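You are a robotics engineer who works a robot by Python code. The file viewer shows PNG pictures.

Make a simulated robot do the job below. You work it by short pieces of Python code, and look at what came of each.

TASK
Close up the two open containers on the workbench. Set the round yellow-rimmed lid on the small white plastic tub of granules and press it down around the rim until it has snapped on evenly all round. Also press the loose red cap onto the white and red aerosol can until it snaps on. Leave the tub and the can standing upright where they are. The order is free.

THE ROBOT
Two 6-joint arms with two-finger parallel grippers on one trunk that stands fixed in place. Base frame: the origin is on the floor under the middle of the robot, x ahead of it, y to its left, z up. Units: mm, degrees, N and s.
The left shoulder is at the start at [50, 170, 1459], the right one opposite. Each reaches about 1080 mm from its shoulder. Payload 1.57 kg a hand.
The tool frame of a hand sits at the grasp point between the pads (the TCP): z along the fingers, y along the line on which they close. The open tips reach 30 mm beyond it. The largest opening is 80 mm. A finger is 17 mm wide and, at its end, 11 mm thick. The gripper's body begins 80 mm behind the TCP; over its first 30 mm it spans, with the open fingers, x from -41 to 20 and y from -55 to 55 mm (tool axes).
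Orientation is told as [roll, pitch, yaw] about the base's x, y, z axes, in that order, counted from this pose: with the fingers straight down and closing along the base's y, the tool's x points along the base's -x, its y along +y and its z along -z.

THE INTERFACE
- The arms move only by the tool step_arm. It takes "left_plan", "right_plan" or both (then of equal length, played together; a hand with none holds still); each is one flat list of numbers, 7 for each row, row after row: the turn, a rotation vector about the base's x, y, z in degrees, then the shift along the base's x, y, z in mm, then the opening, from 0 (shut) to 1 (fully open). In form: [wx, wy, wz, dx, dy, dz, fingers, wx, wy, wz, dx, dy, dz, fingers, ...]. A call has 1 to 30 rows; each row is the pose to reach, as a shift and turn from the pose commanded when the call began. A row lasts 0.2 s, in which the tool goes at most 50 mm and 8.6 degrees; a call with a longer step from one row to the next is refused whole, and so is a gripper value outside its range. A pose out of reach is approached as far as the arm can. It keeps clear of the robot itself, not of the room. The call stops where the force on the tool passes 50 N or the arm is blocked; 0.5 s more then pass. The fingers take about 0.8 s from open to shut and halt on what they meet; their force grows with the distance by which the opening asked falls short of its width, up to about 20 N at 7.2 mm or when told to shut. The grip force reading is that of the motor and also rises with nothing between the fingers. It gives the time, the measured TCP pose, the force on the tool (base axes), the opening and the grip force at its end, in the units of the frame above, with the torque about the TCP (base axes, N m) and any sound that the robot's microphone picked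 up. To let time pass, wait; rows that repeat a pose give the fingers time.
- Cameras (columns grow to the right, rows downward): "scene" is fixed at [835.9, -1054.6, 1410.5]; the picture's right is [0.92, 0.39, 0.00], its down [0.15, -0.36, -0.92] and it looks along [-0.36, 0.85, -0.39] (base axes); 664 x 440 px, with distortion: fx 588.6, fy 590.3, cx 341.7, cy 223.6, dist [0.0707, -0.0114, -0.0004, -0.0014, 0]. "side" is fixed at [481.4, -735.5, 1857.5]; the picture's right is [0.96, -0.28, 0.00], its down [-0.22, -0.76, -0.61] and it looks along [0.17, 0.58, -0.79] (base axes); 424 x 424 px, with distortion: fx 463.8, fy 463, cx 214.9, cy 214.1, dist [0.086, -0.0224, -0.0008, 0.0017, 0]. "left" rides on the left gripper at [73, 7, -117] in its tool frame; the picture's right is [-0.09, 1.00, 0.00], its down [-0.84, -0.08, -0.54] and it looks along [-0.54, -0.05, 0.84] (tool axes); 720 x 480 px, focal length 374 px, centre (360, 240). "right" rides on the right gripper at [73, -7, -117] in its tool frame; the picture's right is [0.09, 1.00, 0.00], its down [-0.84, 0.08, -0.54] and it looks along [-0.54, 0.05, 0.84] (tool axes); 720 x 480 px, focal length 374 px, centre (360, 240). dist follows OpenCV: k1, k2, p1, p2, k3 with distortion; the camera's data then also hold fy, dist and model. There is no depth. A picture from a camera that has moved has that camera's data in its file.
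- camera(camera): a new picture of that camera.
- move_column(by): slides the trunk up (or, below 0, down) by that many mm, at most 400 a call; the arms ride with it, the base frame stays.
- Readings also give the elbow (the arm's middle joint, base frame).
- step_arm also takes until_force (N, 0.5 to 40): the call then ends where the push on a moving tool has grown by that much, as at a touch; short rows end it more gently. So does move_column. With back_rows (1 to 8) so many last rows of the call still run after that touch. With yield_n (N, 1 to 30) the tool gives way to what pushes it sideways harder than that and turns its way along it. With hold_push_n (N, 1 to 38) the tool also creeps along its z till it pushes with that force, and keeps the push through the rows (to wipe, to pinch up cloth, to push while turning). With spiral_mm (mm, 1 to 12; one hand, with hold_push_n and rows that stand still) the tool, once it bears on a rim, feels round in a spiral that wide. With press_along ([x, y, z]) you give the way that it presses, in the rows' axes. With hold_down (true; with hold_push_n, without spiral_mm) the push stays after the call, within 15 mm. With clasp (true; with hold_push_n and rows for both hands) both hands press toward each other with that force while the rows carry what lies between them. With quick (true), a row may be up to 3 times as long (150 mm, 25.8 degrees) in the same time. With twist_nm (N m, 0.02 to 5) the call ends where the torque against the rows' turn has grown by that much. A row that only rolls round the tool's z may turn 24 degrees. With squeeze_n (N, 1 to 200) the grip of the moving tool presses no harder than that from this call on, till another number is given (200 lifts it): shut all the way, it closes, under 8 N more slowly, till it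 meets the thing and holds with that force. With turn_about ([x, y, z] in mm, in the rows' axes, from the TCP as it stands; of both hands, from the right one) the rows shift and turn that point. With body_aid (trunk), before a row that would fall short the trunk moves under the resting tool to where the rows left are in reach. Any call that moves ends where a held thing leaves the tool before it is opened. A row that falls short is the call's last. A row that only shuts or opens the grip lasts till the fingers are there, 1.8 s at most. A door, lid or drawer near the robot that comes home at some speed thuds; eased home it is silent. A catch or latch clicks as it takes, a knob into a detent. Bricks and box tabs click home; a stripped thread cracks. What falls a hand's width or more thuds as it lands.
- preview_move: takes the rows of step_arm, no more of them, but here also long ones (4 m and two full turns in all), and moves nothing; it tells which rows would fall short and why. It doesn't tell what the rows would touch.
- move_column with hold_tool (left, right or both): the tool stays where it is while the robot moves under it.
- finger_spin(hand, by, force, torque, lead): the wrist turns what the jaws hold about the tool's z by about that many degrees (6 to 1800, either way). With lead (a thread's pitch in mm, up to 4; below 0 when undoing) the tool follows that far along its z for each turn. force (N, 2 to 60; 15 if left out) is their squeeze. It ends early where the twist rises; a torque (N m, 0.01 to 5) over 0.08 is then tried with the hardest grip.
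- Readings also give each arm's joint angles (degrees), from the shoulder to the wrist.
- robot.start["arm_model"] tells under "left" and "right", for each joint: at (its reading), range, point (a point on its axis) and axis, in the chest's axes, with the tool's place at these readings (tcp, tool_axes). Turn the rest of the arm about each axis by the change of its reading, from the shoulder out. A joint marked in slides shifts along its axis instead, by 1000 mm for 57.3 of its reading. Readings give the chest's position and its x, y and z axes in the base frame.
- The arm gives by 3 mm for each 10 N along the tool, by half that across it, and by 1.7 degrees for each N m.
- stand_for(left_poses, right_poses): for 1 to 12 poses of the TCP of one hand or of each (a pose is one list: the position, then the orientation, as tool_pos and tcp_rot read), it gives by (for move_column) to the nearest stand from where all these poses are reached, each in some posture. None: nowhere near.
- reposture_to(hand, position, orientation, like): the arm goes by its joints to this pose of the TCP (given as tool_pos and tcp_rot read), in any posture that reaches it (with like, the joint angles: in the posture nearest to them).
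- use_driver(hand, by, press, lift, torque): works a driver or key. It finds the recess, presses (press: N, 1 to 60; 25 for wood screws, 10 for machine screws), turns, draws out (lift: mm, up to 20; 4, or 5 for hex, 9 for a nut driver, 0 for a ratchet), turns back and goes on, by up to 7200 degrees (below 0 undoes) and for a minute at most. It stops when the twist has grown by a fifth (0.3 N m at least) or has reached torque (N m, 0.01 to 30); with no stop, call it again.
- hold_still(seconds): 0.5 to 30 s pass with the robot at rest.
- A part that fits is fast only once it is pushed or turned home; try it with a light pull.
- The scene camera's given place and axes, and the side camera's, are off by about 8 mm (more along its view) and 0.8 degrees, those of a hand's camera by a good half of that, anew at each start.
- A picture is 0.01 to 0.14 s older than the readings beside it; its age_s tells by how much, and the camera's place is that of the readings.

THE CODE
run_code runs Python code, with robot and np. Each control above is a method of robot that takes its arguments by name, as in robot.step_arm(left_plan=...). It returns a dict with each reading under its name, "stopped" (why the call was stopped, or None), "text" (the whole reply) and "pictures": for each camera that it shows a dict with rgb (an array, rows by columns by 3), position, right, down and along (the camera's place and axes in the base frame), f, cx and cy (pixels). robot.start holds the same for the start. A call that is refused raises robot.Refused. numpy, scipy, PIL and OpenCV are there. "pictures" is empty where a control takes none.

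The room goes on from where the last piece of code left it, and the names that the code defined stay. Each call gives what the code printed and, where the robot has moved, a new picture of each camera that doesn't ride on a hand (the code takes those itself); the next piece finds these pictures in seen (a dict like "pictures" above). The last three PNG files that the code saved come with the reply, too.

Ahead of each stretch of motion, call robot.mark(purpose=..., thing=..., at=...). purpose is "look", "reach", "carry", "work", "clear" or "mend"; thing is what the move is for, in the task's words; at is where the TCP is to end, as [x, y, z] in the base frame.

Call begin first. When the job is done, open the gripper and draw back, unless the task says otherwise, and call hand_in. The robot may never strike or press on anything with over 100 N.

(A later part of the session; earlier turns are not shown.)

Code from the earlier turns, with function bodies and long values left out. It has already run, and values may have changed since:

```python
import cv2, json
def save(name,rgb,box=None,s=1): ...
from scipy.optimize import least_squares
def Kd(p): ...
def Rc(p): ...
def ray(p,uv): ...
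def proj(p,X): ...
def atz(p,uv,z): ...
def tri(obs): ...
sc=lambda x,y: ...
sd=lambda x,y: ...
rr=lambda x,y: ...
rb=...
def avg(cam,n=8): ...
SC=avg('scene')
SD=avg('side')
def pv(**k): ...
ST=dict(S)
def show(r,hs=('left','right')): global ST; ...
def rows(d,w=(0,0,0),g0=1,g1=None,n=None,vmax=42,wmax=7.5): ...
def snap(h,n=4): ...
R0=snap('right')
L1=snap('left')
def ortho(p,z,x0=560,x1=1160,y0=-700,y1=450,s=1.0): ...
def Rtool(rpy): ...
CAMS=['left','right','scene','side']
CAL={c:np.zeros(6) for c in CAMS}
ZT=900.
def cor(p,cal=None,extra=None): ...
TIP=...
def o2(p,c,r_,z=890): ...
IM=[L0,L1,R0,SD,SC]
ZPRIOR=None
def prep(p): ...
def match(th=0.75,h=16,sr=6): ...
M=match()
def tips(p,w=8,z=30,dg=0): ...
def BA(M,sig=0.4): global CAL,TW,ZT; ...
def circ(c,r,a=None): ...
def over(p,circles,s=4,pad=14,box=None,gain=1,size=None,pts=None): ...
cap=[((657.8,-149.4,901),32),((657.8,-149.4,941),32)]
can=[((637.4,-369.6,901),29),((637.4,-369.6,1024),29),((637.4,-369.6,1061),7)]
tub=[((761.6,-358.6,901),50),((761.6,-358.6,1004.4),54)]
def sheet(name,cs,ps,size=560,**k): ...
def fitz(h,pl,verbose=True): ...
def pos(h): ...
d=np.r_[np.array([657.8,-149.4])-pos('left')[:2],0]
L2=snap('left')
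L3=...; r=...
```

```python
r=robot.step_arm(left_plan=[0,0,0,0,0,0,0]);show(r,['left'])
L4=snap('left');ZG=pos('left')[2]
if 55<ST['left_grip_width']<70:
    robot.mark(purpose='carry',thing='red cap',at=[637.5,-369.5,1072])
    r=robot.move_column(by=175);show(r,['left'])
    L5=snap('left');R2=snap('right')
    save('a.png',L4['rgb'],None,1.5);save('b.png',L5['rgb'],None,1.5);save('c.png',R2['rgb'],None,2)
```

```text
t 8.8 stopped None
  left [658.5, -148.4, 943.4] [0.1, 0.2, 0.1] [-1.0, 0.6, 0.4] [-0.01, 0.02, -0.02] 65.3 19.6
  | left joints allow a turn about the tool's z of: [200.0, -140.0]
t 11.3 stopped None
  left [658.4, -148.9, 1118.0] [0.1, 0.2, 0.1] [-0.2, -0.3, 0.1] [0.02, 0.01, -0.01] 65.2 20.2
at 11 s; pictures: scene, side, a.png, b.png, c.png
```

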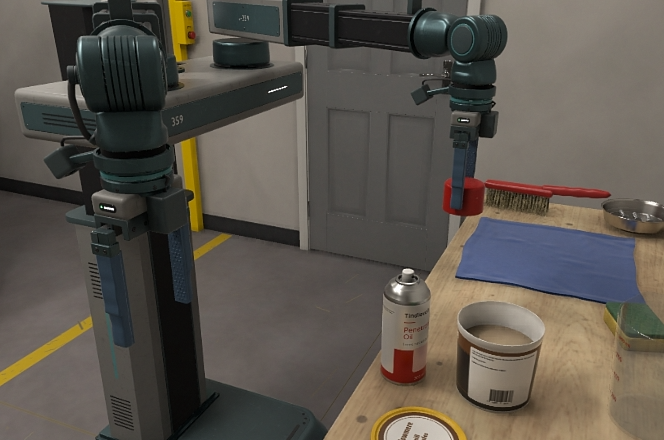

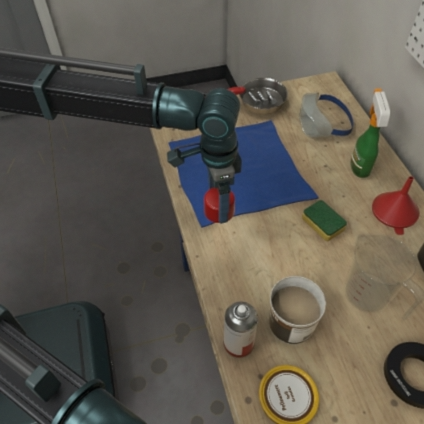

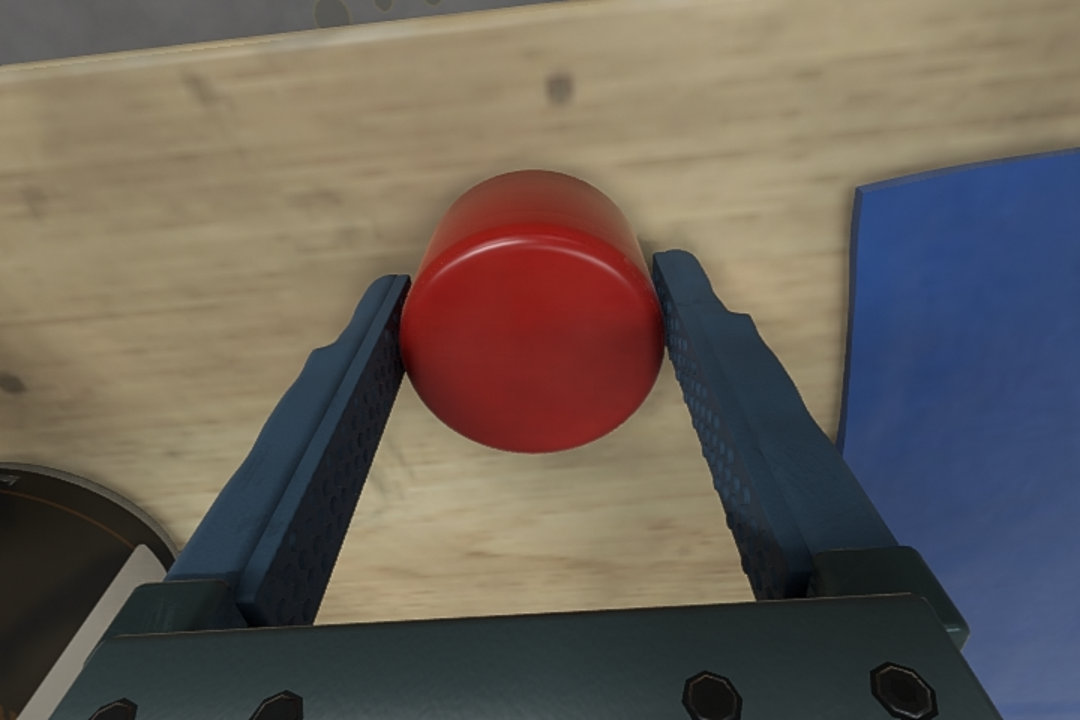

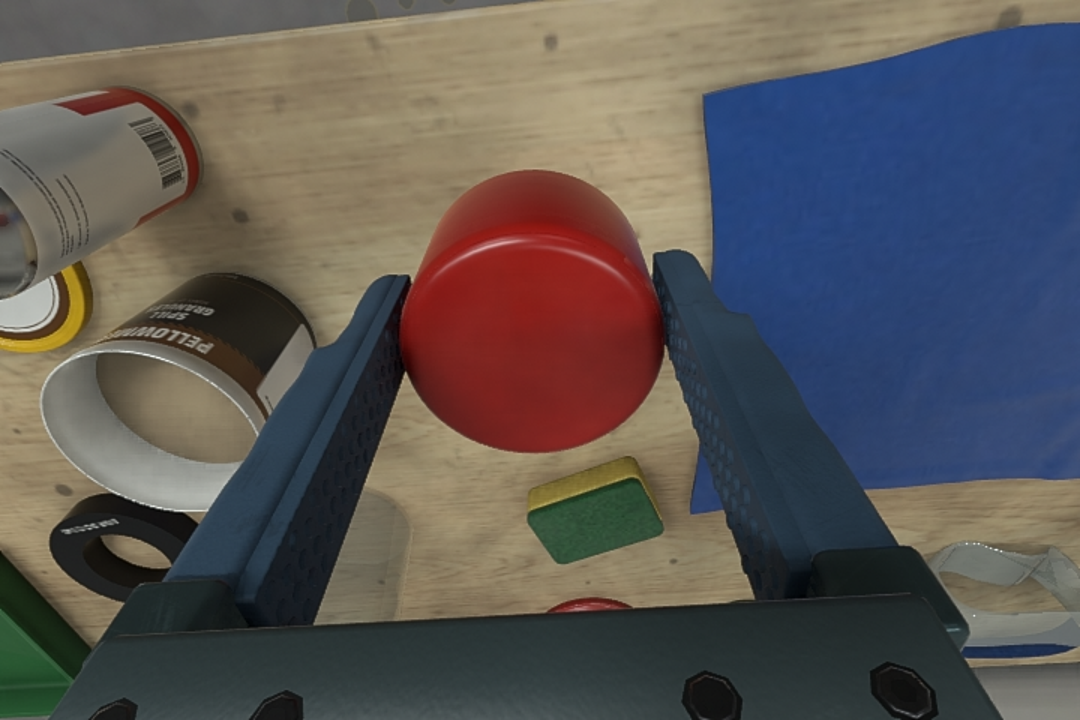

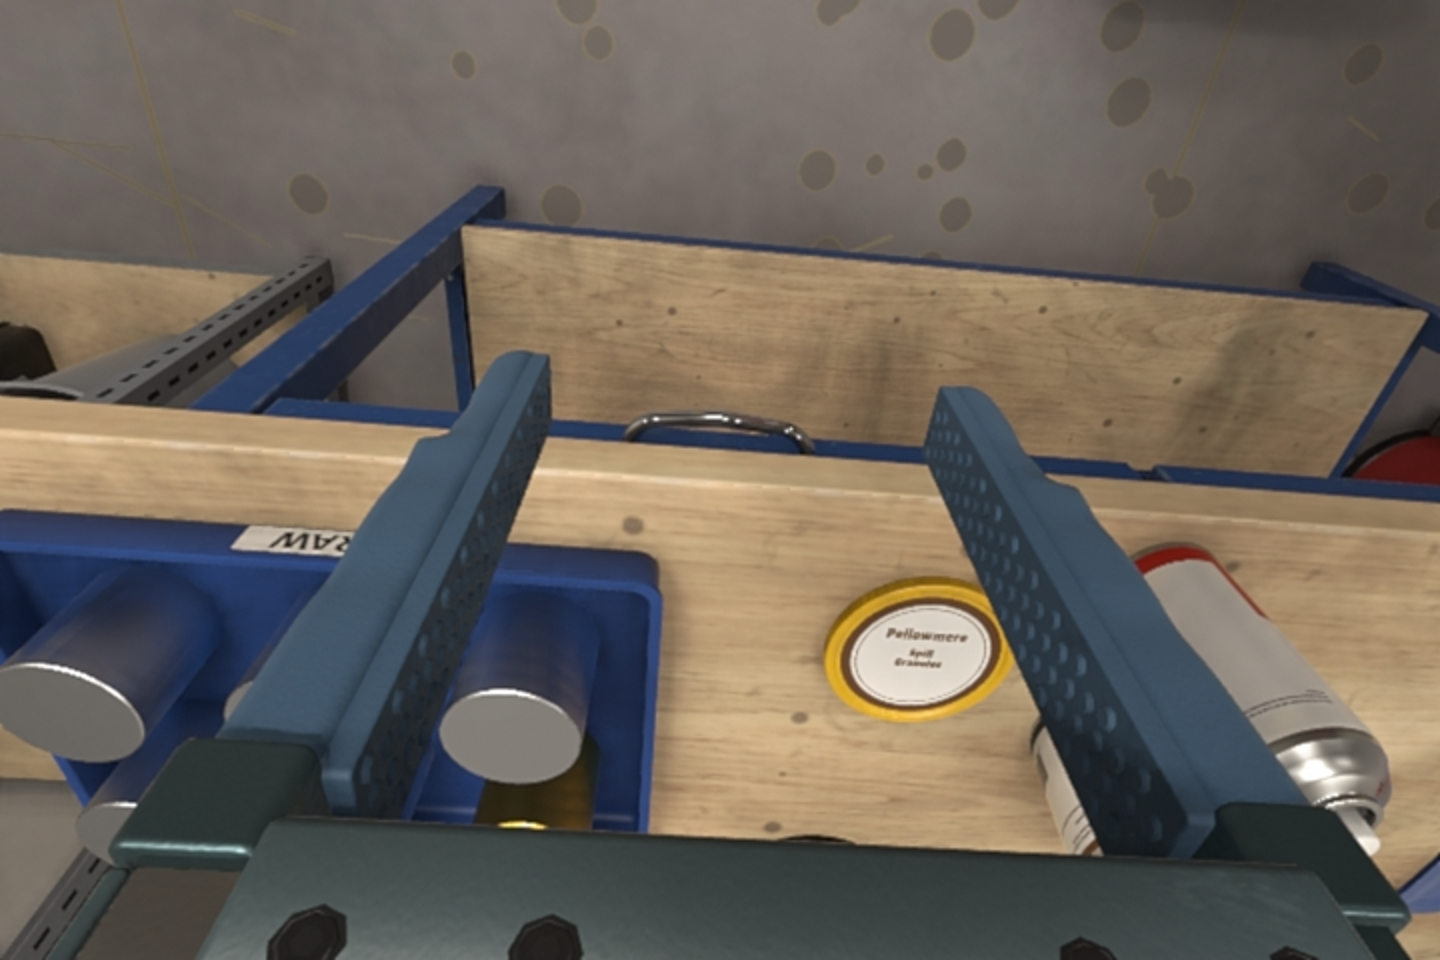

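```python
IM+= [L2,L3,L5,R2]
M=match(th=0.8);M=[(a,b,u[::2],v[::2]) for a,b,u,v in M];BA(M)
noz=tri([(cor(SC),sc(291,103)),(cor(SD),sd(309,442)),(cor(R0),rb(877,508)),(cor(L2),(93.5/1.5-.5,166.5/1.5-.5))]);print(noz)
d=np.r_[noz[0][:2]-pos('left')[:2],0]
r=robot.step_arm(left_plan=fitz('left',rows(d,g0=0,n=10)));show(r,['left'])
L6=snap('left');SC1=snap('scene');SD1=snap('side')
def capc():
    p=pos('left');return [((p[0],p[1],p[2]-ZG+ZT),32.2),((p[0],p[1],p[2]-ZG+ZT+43),32)]
can=[((*noz[0][:2],ZT),32),((*noz[0][:2],1027),32),(noz[0],7)]
save('a.png',over(L6,capc()+can,s=2,box=(0,0,720,480)));sheet('b.png',capc()+can,[SC1,SD1],size=900)
```

```text
[(0, 1, 30), (0, 2, 30), (0, 3, 30), (0, 4, 30), (0, 5, 30), (0, 6, 16), (0, 7, 30), (1, 2, 30), (1, 3, 30), (1, 4, 30), (1, 5, 30), (1, 6, 22), (1, 7, 30), (1, 8, 9), (2, 3, 30), (2, 4, 12), (2, 5, 30), (2, 6, 17), (2, 7, 11), (2, 8, 30), (3, 4, 30), (3, 5, 30), (3, 6, 17), (3, 7, 30), (3, 8, 30), (4, 5, 30), (4, 6, 2), (4, 7, 3), (5, 6, 29), (5, 7, 30), (5, 8, 28), (6, 7, 7), (6, 8, 2), (7, 8, 7)]
ZT 899.0226635463919 +- 2.408145483845158 tip [ 8.17 29.9   0.78] rms 0.2710681749043082 1665
left [ 0.12  0.27 -0.02  3.61  0.12  5.72] [0.05 0.05 0.05 0.21 0.46 2.79]
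right [-0.12 -0.12 -0.25 -3.19 -2.41  4.78] [0.07 0.06 0.05 0.26 0.46 2.85]
scene [-0.75  0.18  0.49  0.94 -5.91  0.72] [0.06 0.08 0.09 1.88 2.61 1.95]
side [-0.18  0.32  0.23  3.32 -0.03  6.88] [0.08 0.09 0.07 2.05 2.07 2.64]
[[-0.   -0.04 -0.05 -0.01  0.1  -0.15]
 [ 0.05  0.04  0.04 -0.11 -0.    0.9 ]
 [-0.03 -0.02  0.01 -0.02  0.18 -0.02]
 [ 0.03  0.   -0.04 -0.05  0.19  0.13]
 [-0.04  0.03  0.01  0.09 -0.17 -0.35]
 [-0.03  0.02  0.04  0.07 -0.55 -0.08]
 [ 0.03 -0.03 -0.01  0.03  0.03  0.02]]
(array([ 638.03, -369.62, 1059.54]), [array([-0. ,  0.2]), array([-0.1,  0.1]), array([0.1, 0.6]), array([ 0.1, -0.3])])
dz ok [np.float64(-1.0), np.float64(0.0), np.float64(1.0), np.float64(2.0)]
t 13.9 stopped None
  left [637.8, -368.1, 1118.3] [-0.2, 0.0, 0.0] [-0.1, -0.3, -0.9] [0.02, -0.02, 0.03] 65.2 19.7
  | left joints allow a turn about the tool's z of: [210.0, -130.0]
at 14 s; pictures: scene, side, a.png, b.png
```

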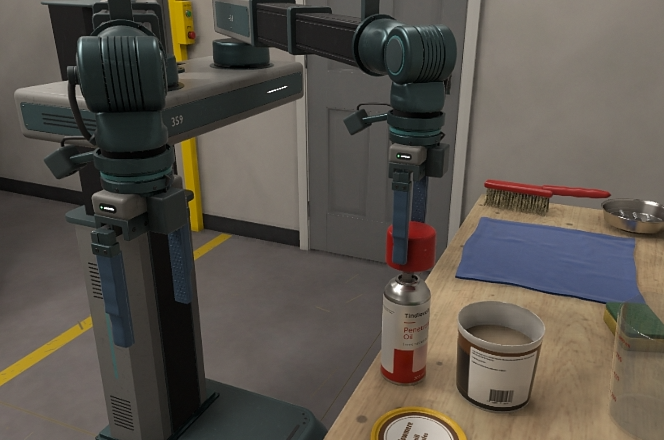

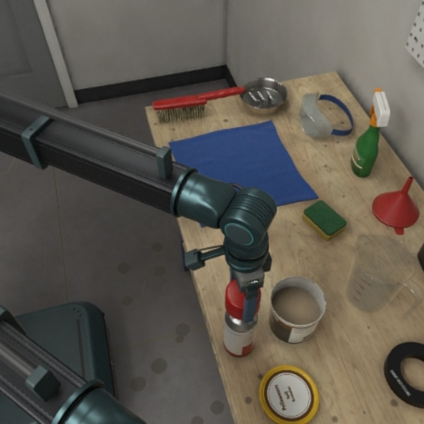

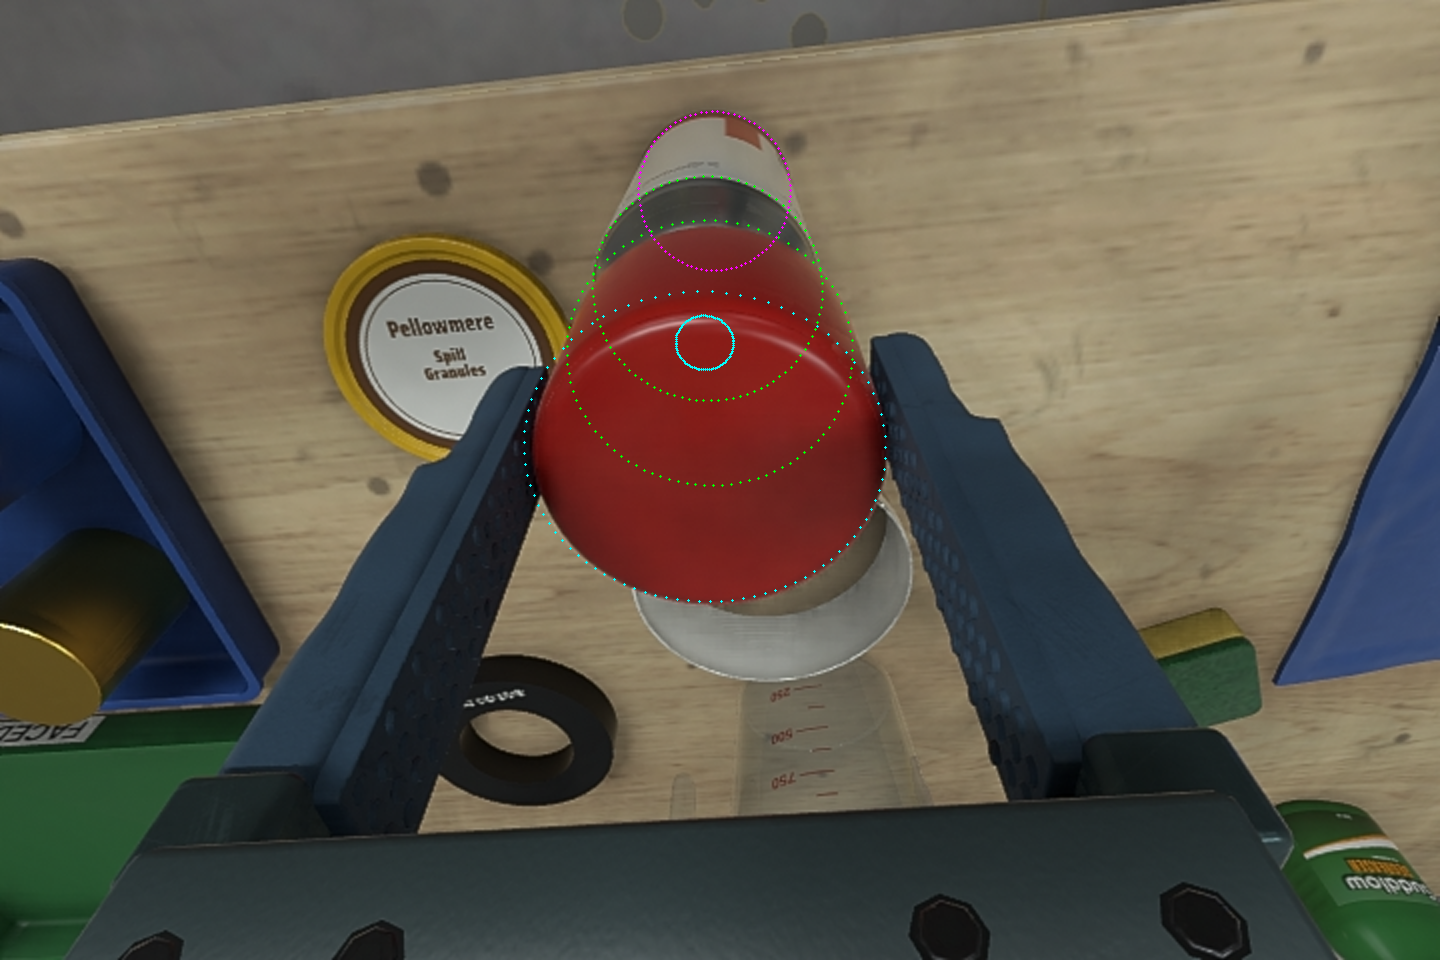

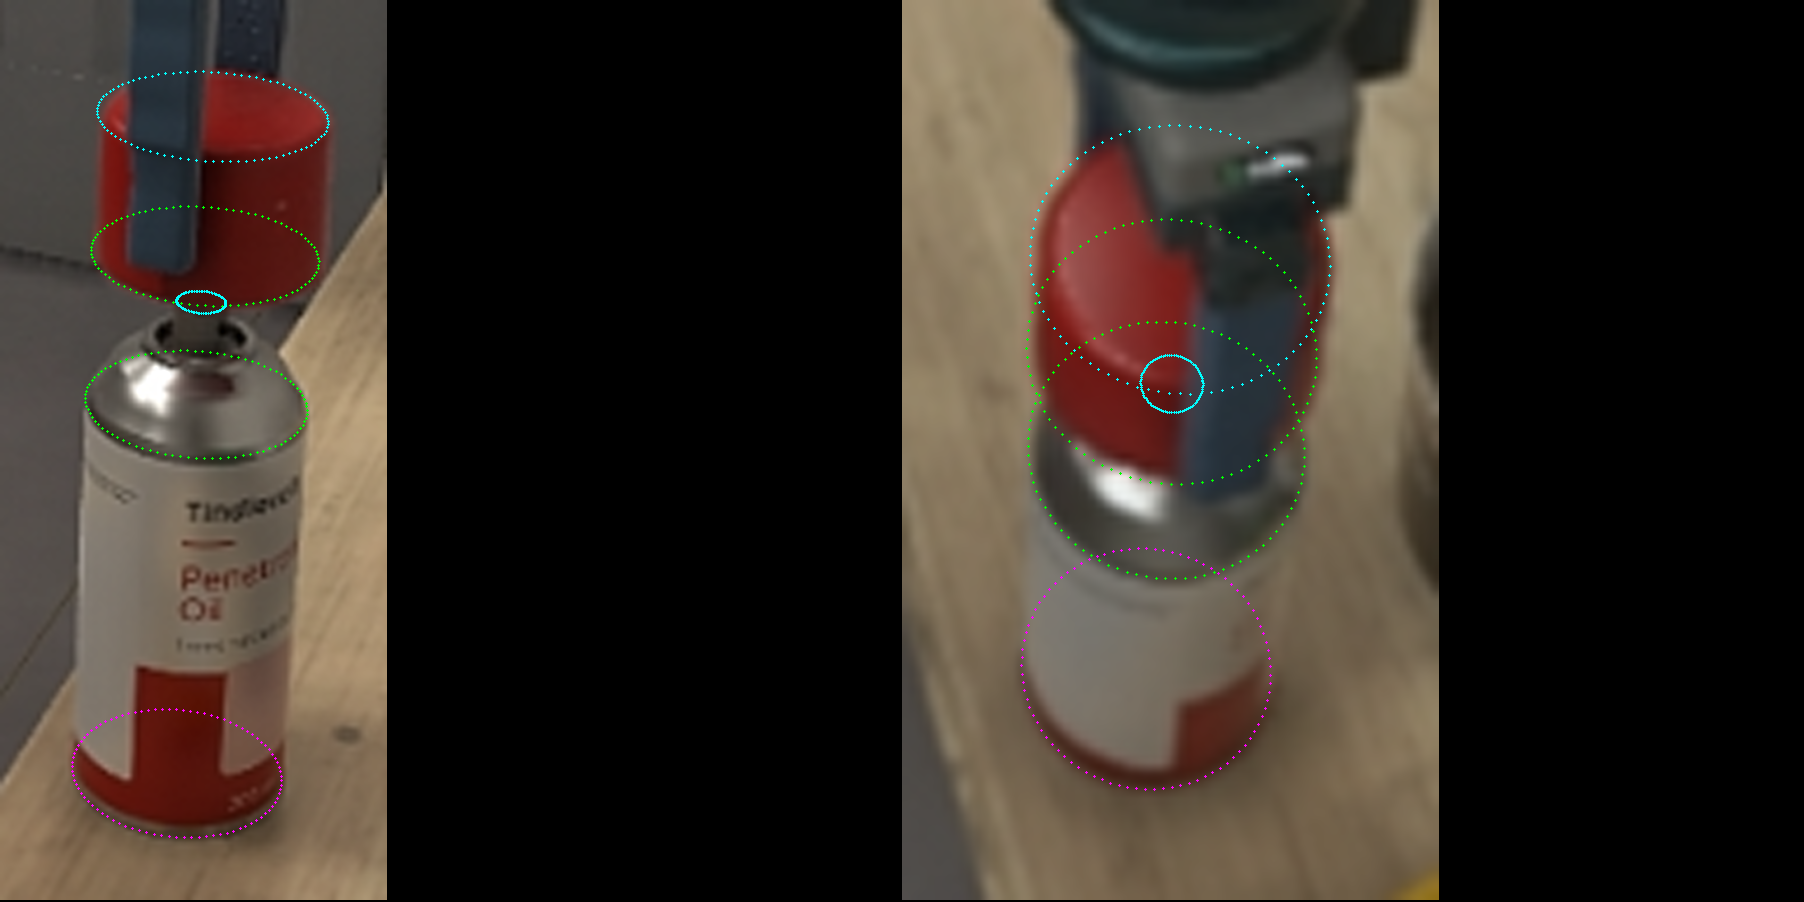

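```python
r=robot.step_arm(left_plan=fitz('left',[0,0,0,-0.5,-2.0,0,0]));show(r,['left'])
r=robot.move_column(by=-52,until_force=4);show(r,['left'])
L7=snap('left');SC1=snap('scene');SD1=snap('side')
save('a.png',over(L7,can[:1],s=2,box=(0,0,720,480)));sheet('b.png',capc()[1:]+can[:1],[SC1,SD1],size=900)
```

```text
dz ok [np.float64(-3.0), np.float64(-2.0), np.float64(-1.0), np.float64(0.0), np.float64(1.0), np.float64(2.0)]
t 14.6 stopped None
  left [637.4, -370.8, 1118.8] [-0.2, 0.0, 0.0] [1.0, 0.6, 0.3] [0.0, 0.04, -0.04] 65.2 20.1
  | left joints allow a turn about the tool's z of: [210.0, -130.0]
t 17.9 stopped the force on the tool changed by as much as was asked; the commanded pose is now the measured one
  left [637.6, -370.5, 1074.4] [-0.1, 0.1, 0.0] [-0.2, 0.6, -2.8] [-0.02, 0.02, 0.0] 65.3 20.0
  | heard: snap
  | stopped: the force on the tool changed by as much as was asked; the commanded pose is now the measured one
at 18 s; pictures: scene, side, a.png, b.png
```

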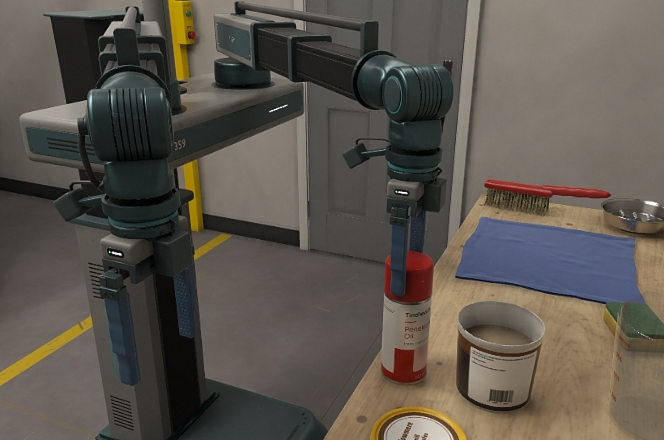

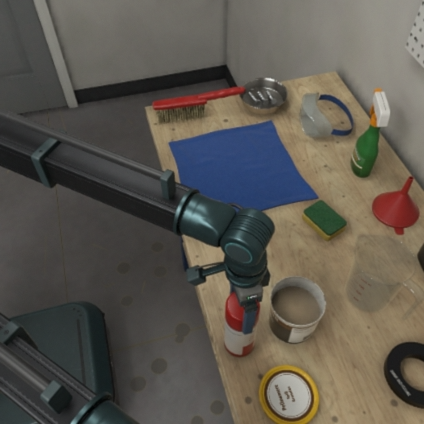

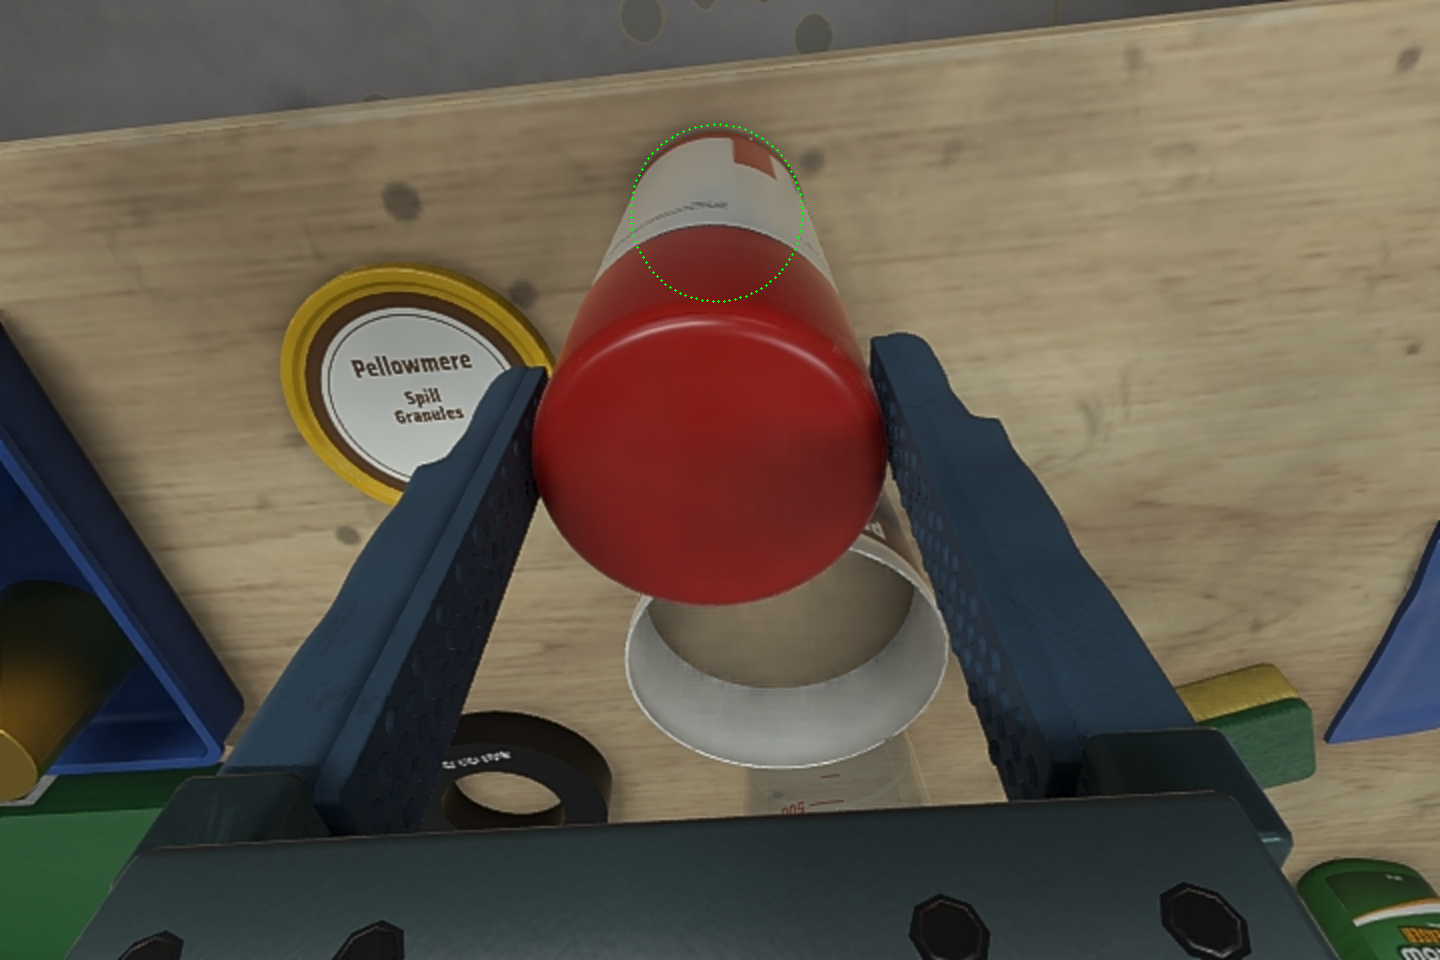

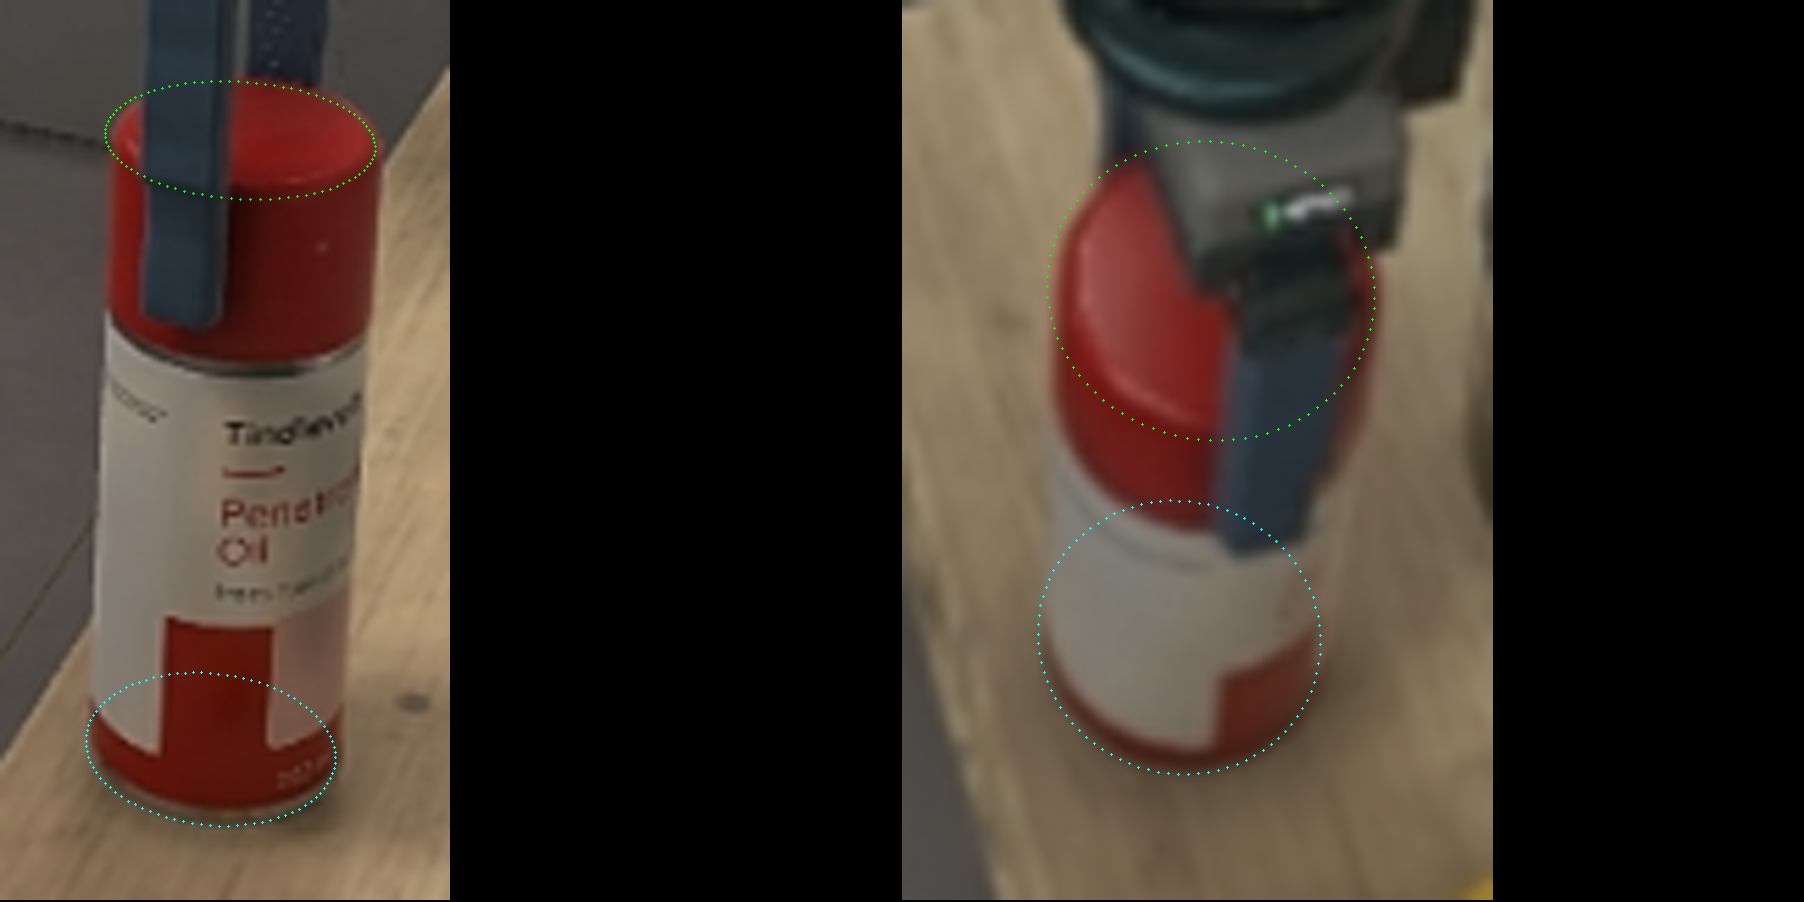

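```python
robot.mark(purpose='work',thing='red cap on the aerosol can',at=[637.6,-370.5,1071])
print(ST['chest position'])
r=robot.move_column(by=-5,until_force=30);show(r,['left']);print(ST['chest position'])
L8=snap('left');SC2=snap('scene');SD2=snap('side')
save('a.png',np.hstack([p['rgb'][240:395,370:445] for p in (SC,SC1,SC2)]),None,6)
save('b.png',L7['rgb'],(130,120,290,270),7)
save('c.png',L2['rgb'],(10,85,135,195),8)
```

```text
[2.0, -1.6, 1295.5]
t 18.9 stopped None
  left [636.9, -371.3, 1071.2] [-0.2, -0.2, 0.0] [1.4, -0.2, 24.1] [0.02, -0.09, 0.01] 65.5 19.7
[-1.7, -0.6, 1293.1]
at 19 s; pictures: scene, side, a.png, b.png, c.png
```

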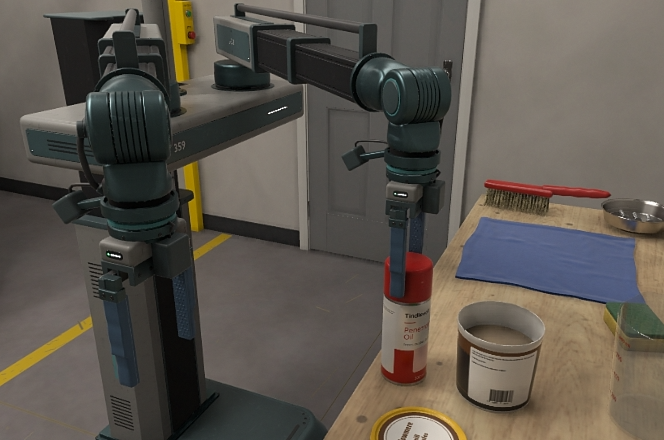

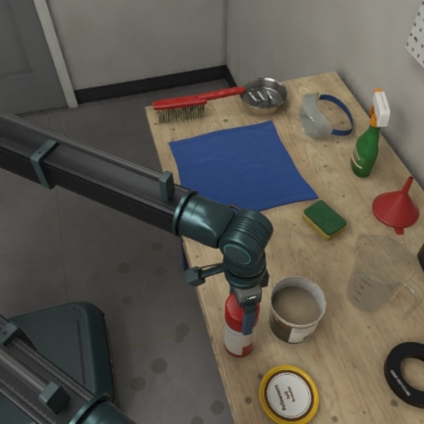

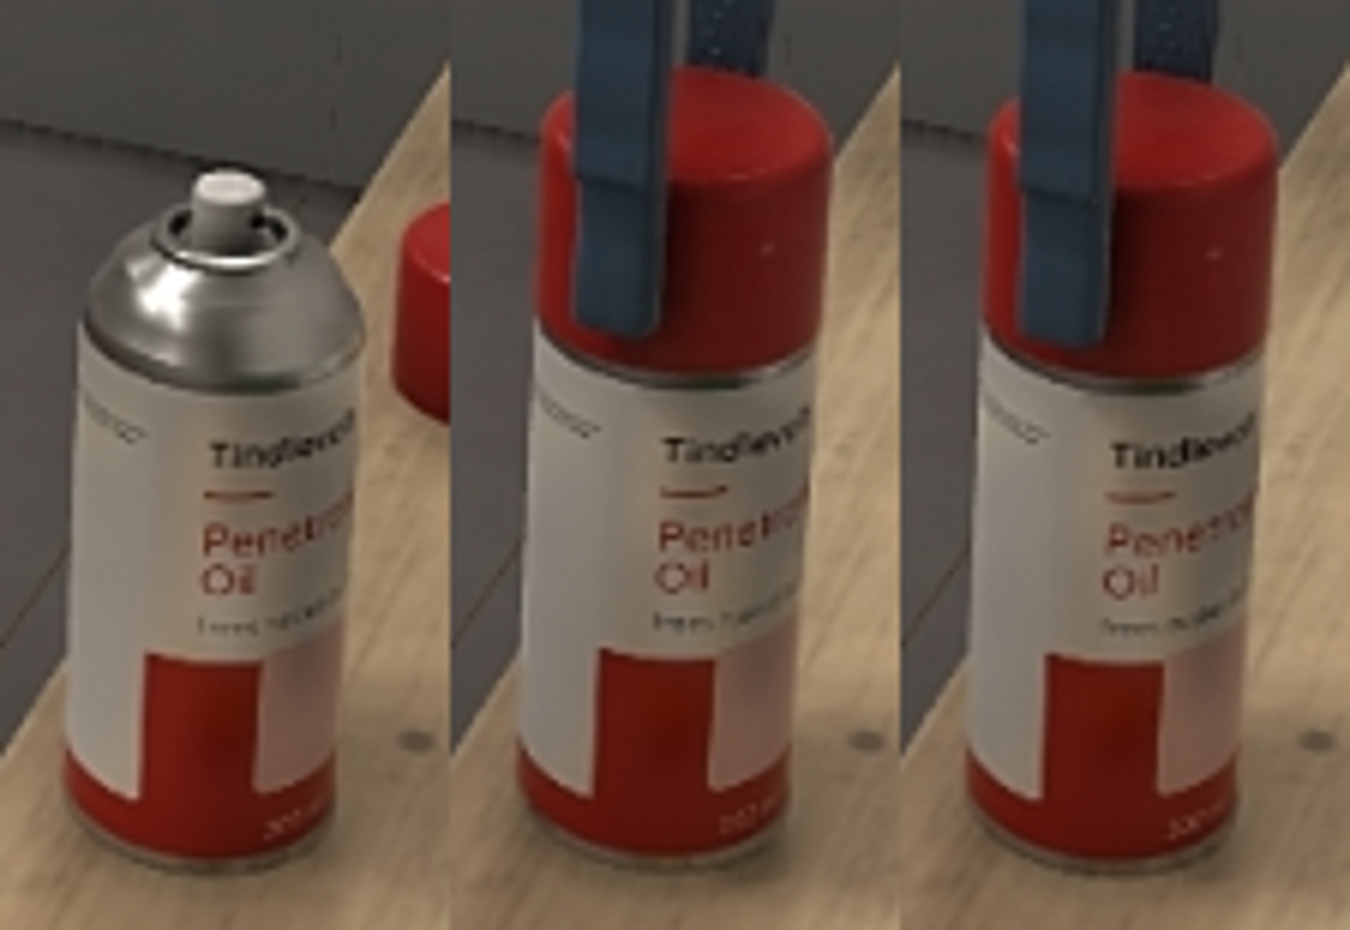

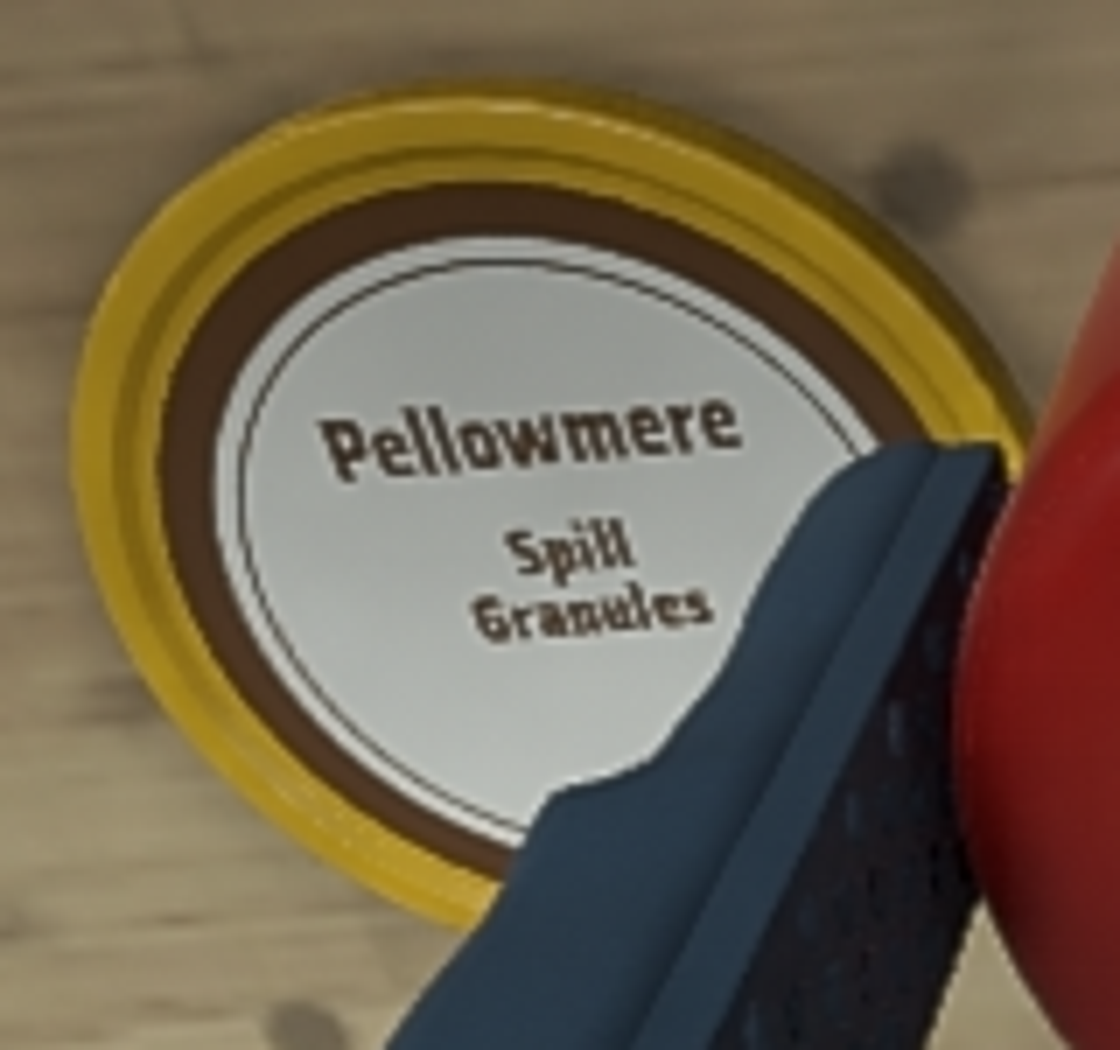

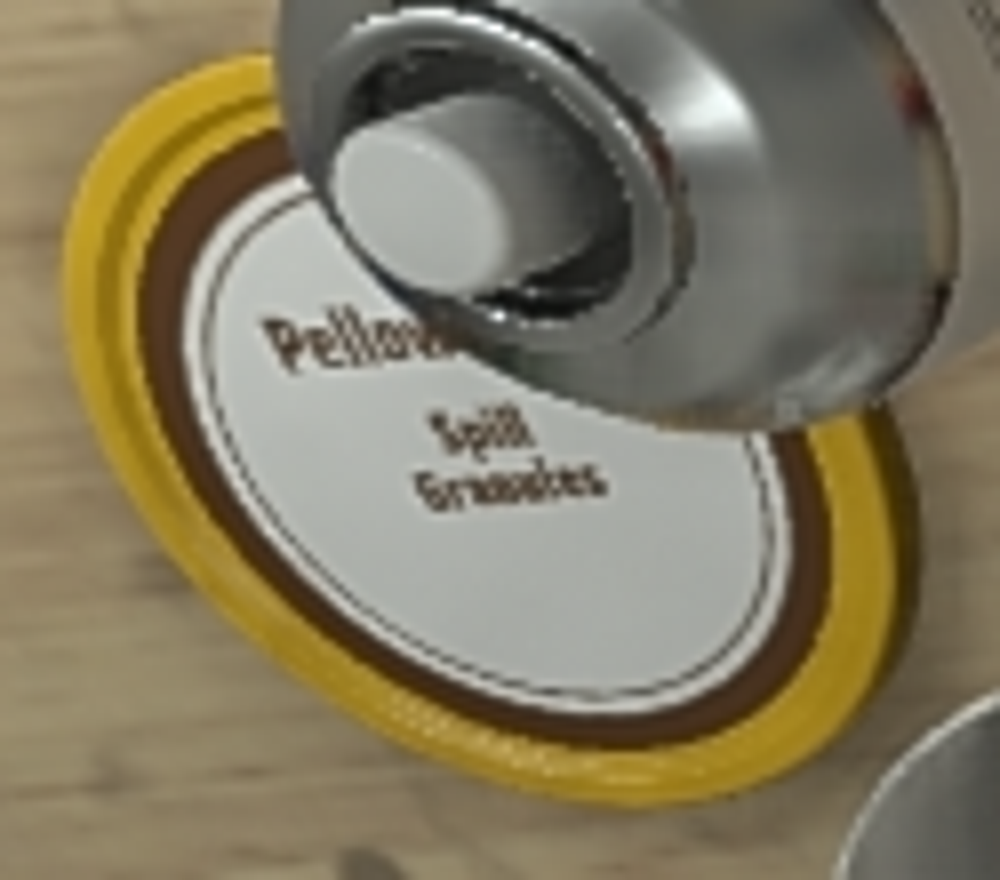

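```python
robot.mark(purpose='clear',thing='red cap on the aerosol can',at=[637.5,-370.5,1122])
r=robot.move_column(by=3.5);show(r,['left'])
r=robot.step_arm(left_plan=[0,0,0,0,0,0,1]);show(r,['left'])
r=robot.move_column(by=50);show(r)
L9=snap('left');R3=snap('right');SC3=snap('scene');SD3=snap('side')
from scipy.ndimage import map_coordinates, gaussian_filter1d
def edges(p,c,r,feat,sign,w=3,angs=None,thr=6):
    q=cor(p);F=feat(p['rgb']);out=[]
    for a in (np.arange(0,360,5) if angs is None else angs):
        rs=np.linspace(r-w,r+w,61);P=np.array(c)+np.c_[rs*np.cos(np.radians(a)),rs*np.sin(np.radians(a)),0*rs]
        u=proj(q,P)
        if u.min()<2 or u[:,0].max()>F.shape[1]-3 or u[:,1].max()>F.shape[0]-3: continue
        v=map_coordinates(F,[u[:,1],u[:,0]],order=1);st=np.linalg.norm(u[1]-u[0])
        g=sign*gaussian_filter1d(v,0.6/st,order=1,mode='nearest')/st;k=g.argmax()
        if 3<k<57 and g[k]>thr: out.append(u[k])
    return np.array(out)
def fitc(obs,x0,fixz=None,fixr=None):
    def f(x):
        res=[]
        for p,u in obs:
            q=cor(p);P=atz(q,u,x[2]);res.append((np.linalg.norm(P[:,:2]-x[:2],axis=1)-x[3])*q['f']/np.linalg.norm(P.mean(0)-q['position']))
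        if fixz is not None: res.append([(x[2]-fixz)*100])
        if fixr is not None: res.append([(x[3]-fixr)*100])
        return np.concatenate(res)
    s=least_squares(f,x0,loss='soft_l1',f_scale=.3);s=least_squares(f,s.x,loss='cauchy',f_scale=.4)
    return s.x,np.median(abs(s.fun))
grey=lambda a:a.mean(2)
x=np.array([700,-496,906,42.])
for it in range(3):
    obs=[(p,edges(p,x[:3],x[3],grey,-1,w=5 if it==0 else 3,thr=15)) for p in (L2,L6,L7,R0,R2,SD,SC)]
    x,e=fitc(obs,x);print(x,e,[len(u) for p,u in obs])
LID=x.copy()
for o in obs: print(o[0]['cam'],fitc([o],x,fixz=x[2]))
lid=[((*x[:2],ZT),57.5),((*x[:2],x[2]+1),57.5),(x[:3],x[3])]
sheet('a.png',lid,[L7,R2,SC,L1],size=750)
```

```text
t 19.8 stopped None
  left [637.0, -370.1, 1075.1] [-0.1, 0.1, 0.0] [-0.2, 0.6, -3.2] [0.02, 0.0, 0.0] 65.1 20.1
t 20.5 stopped None
  left [637.8, -370.7, 1072.5] [0.0, 0.1, 0.0] [0.2, 0.7, 0.5] [0.0, -0.02, -0.02] 80.0 0.0
  | left joints allow a turn about the tool's z of: [210.0, -130.0]
t 21.5 stopped None
  left [636.0, -369.9, 1124.2] [0.0, 0.1, 0.0] [0.5, -0.3, 1.1] [0.0, -0.02, 0.0] 80.0 0.0
  right [449.3, -639.8, 1123.8] [0.1, 0.2, 0.1] [0.6, -0.5, -0.5] [0.01, 0.02, 0.0] 79.9 0.0
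[ 699.76 -499.04  906.71   42.32] 0.1593856653456956 [57, 58, 50, 72, 72, 72, 35]
[ 699.78 -499.04  906.66   42.35] 0.1711328256323817 [55, 60, 48, 72, 72, 72, 33]
[ 699.78 -499.03  906.67   42.34] 0.17350669216376366 [55, 60, 48, 72, 72, 72, 33]
left (array([ 699.73, -499.2 ,  906.67,   42.12]), np.float64(0.04367209206306903))
left (array([ 699.6 , -499.16,  906.67,   42.11]), np.float64(0.07466790292333188))
left (array([ 700.48, -498.63,  906.67,   42.22]), np.float64(0.05743599734978023))
right (array([ 699.76, -499.18,  906.67,   42.63]), np.float64(0.0669915248183628))
right (array([ 699.77, -499.04,  906.67,   42.5 ]), np.float64(0.10839536244691847))
side (array([ 699.54, -499.04,  906.67,   42.62]), np.float64(0.05516434730044209))
scene (array([ 699.46, -498.57,  906.67,   41.99]), np.float64(0.053651549268556725))
at 21 s; pictures: scene, side, a.png
```

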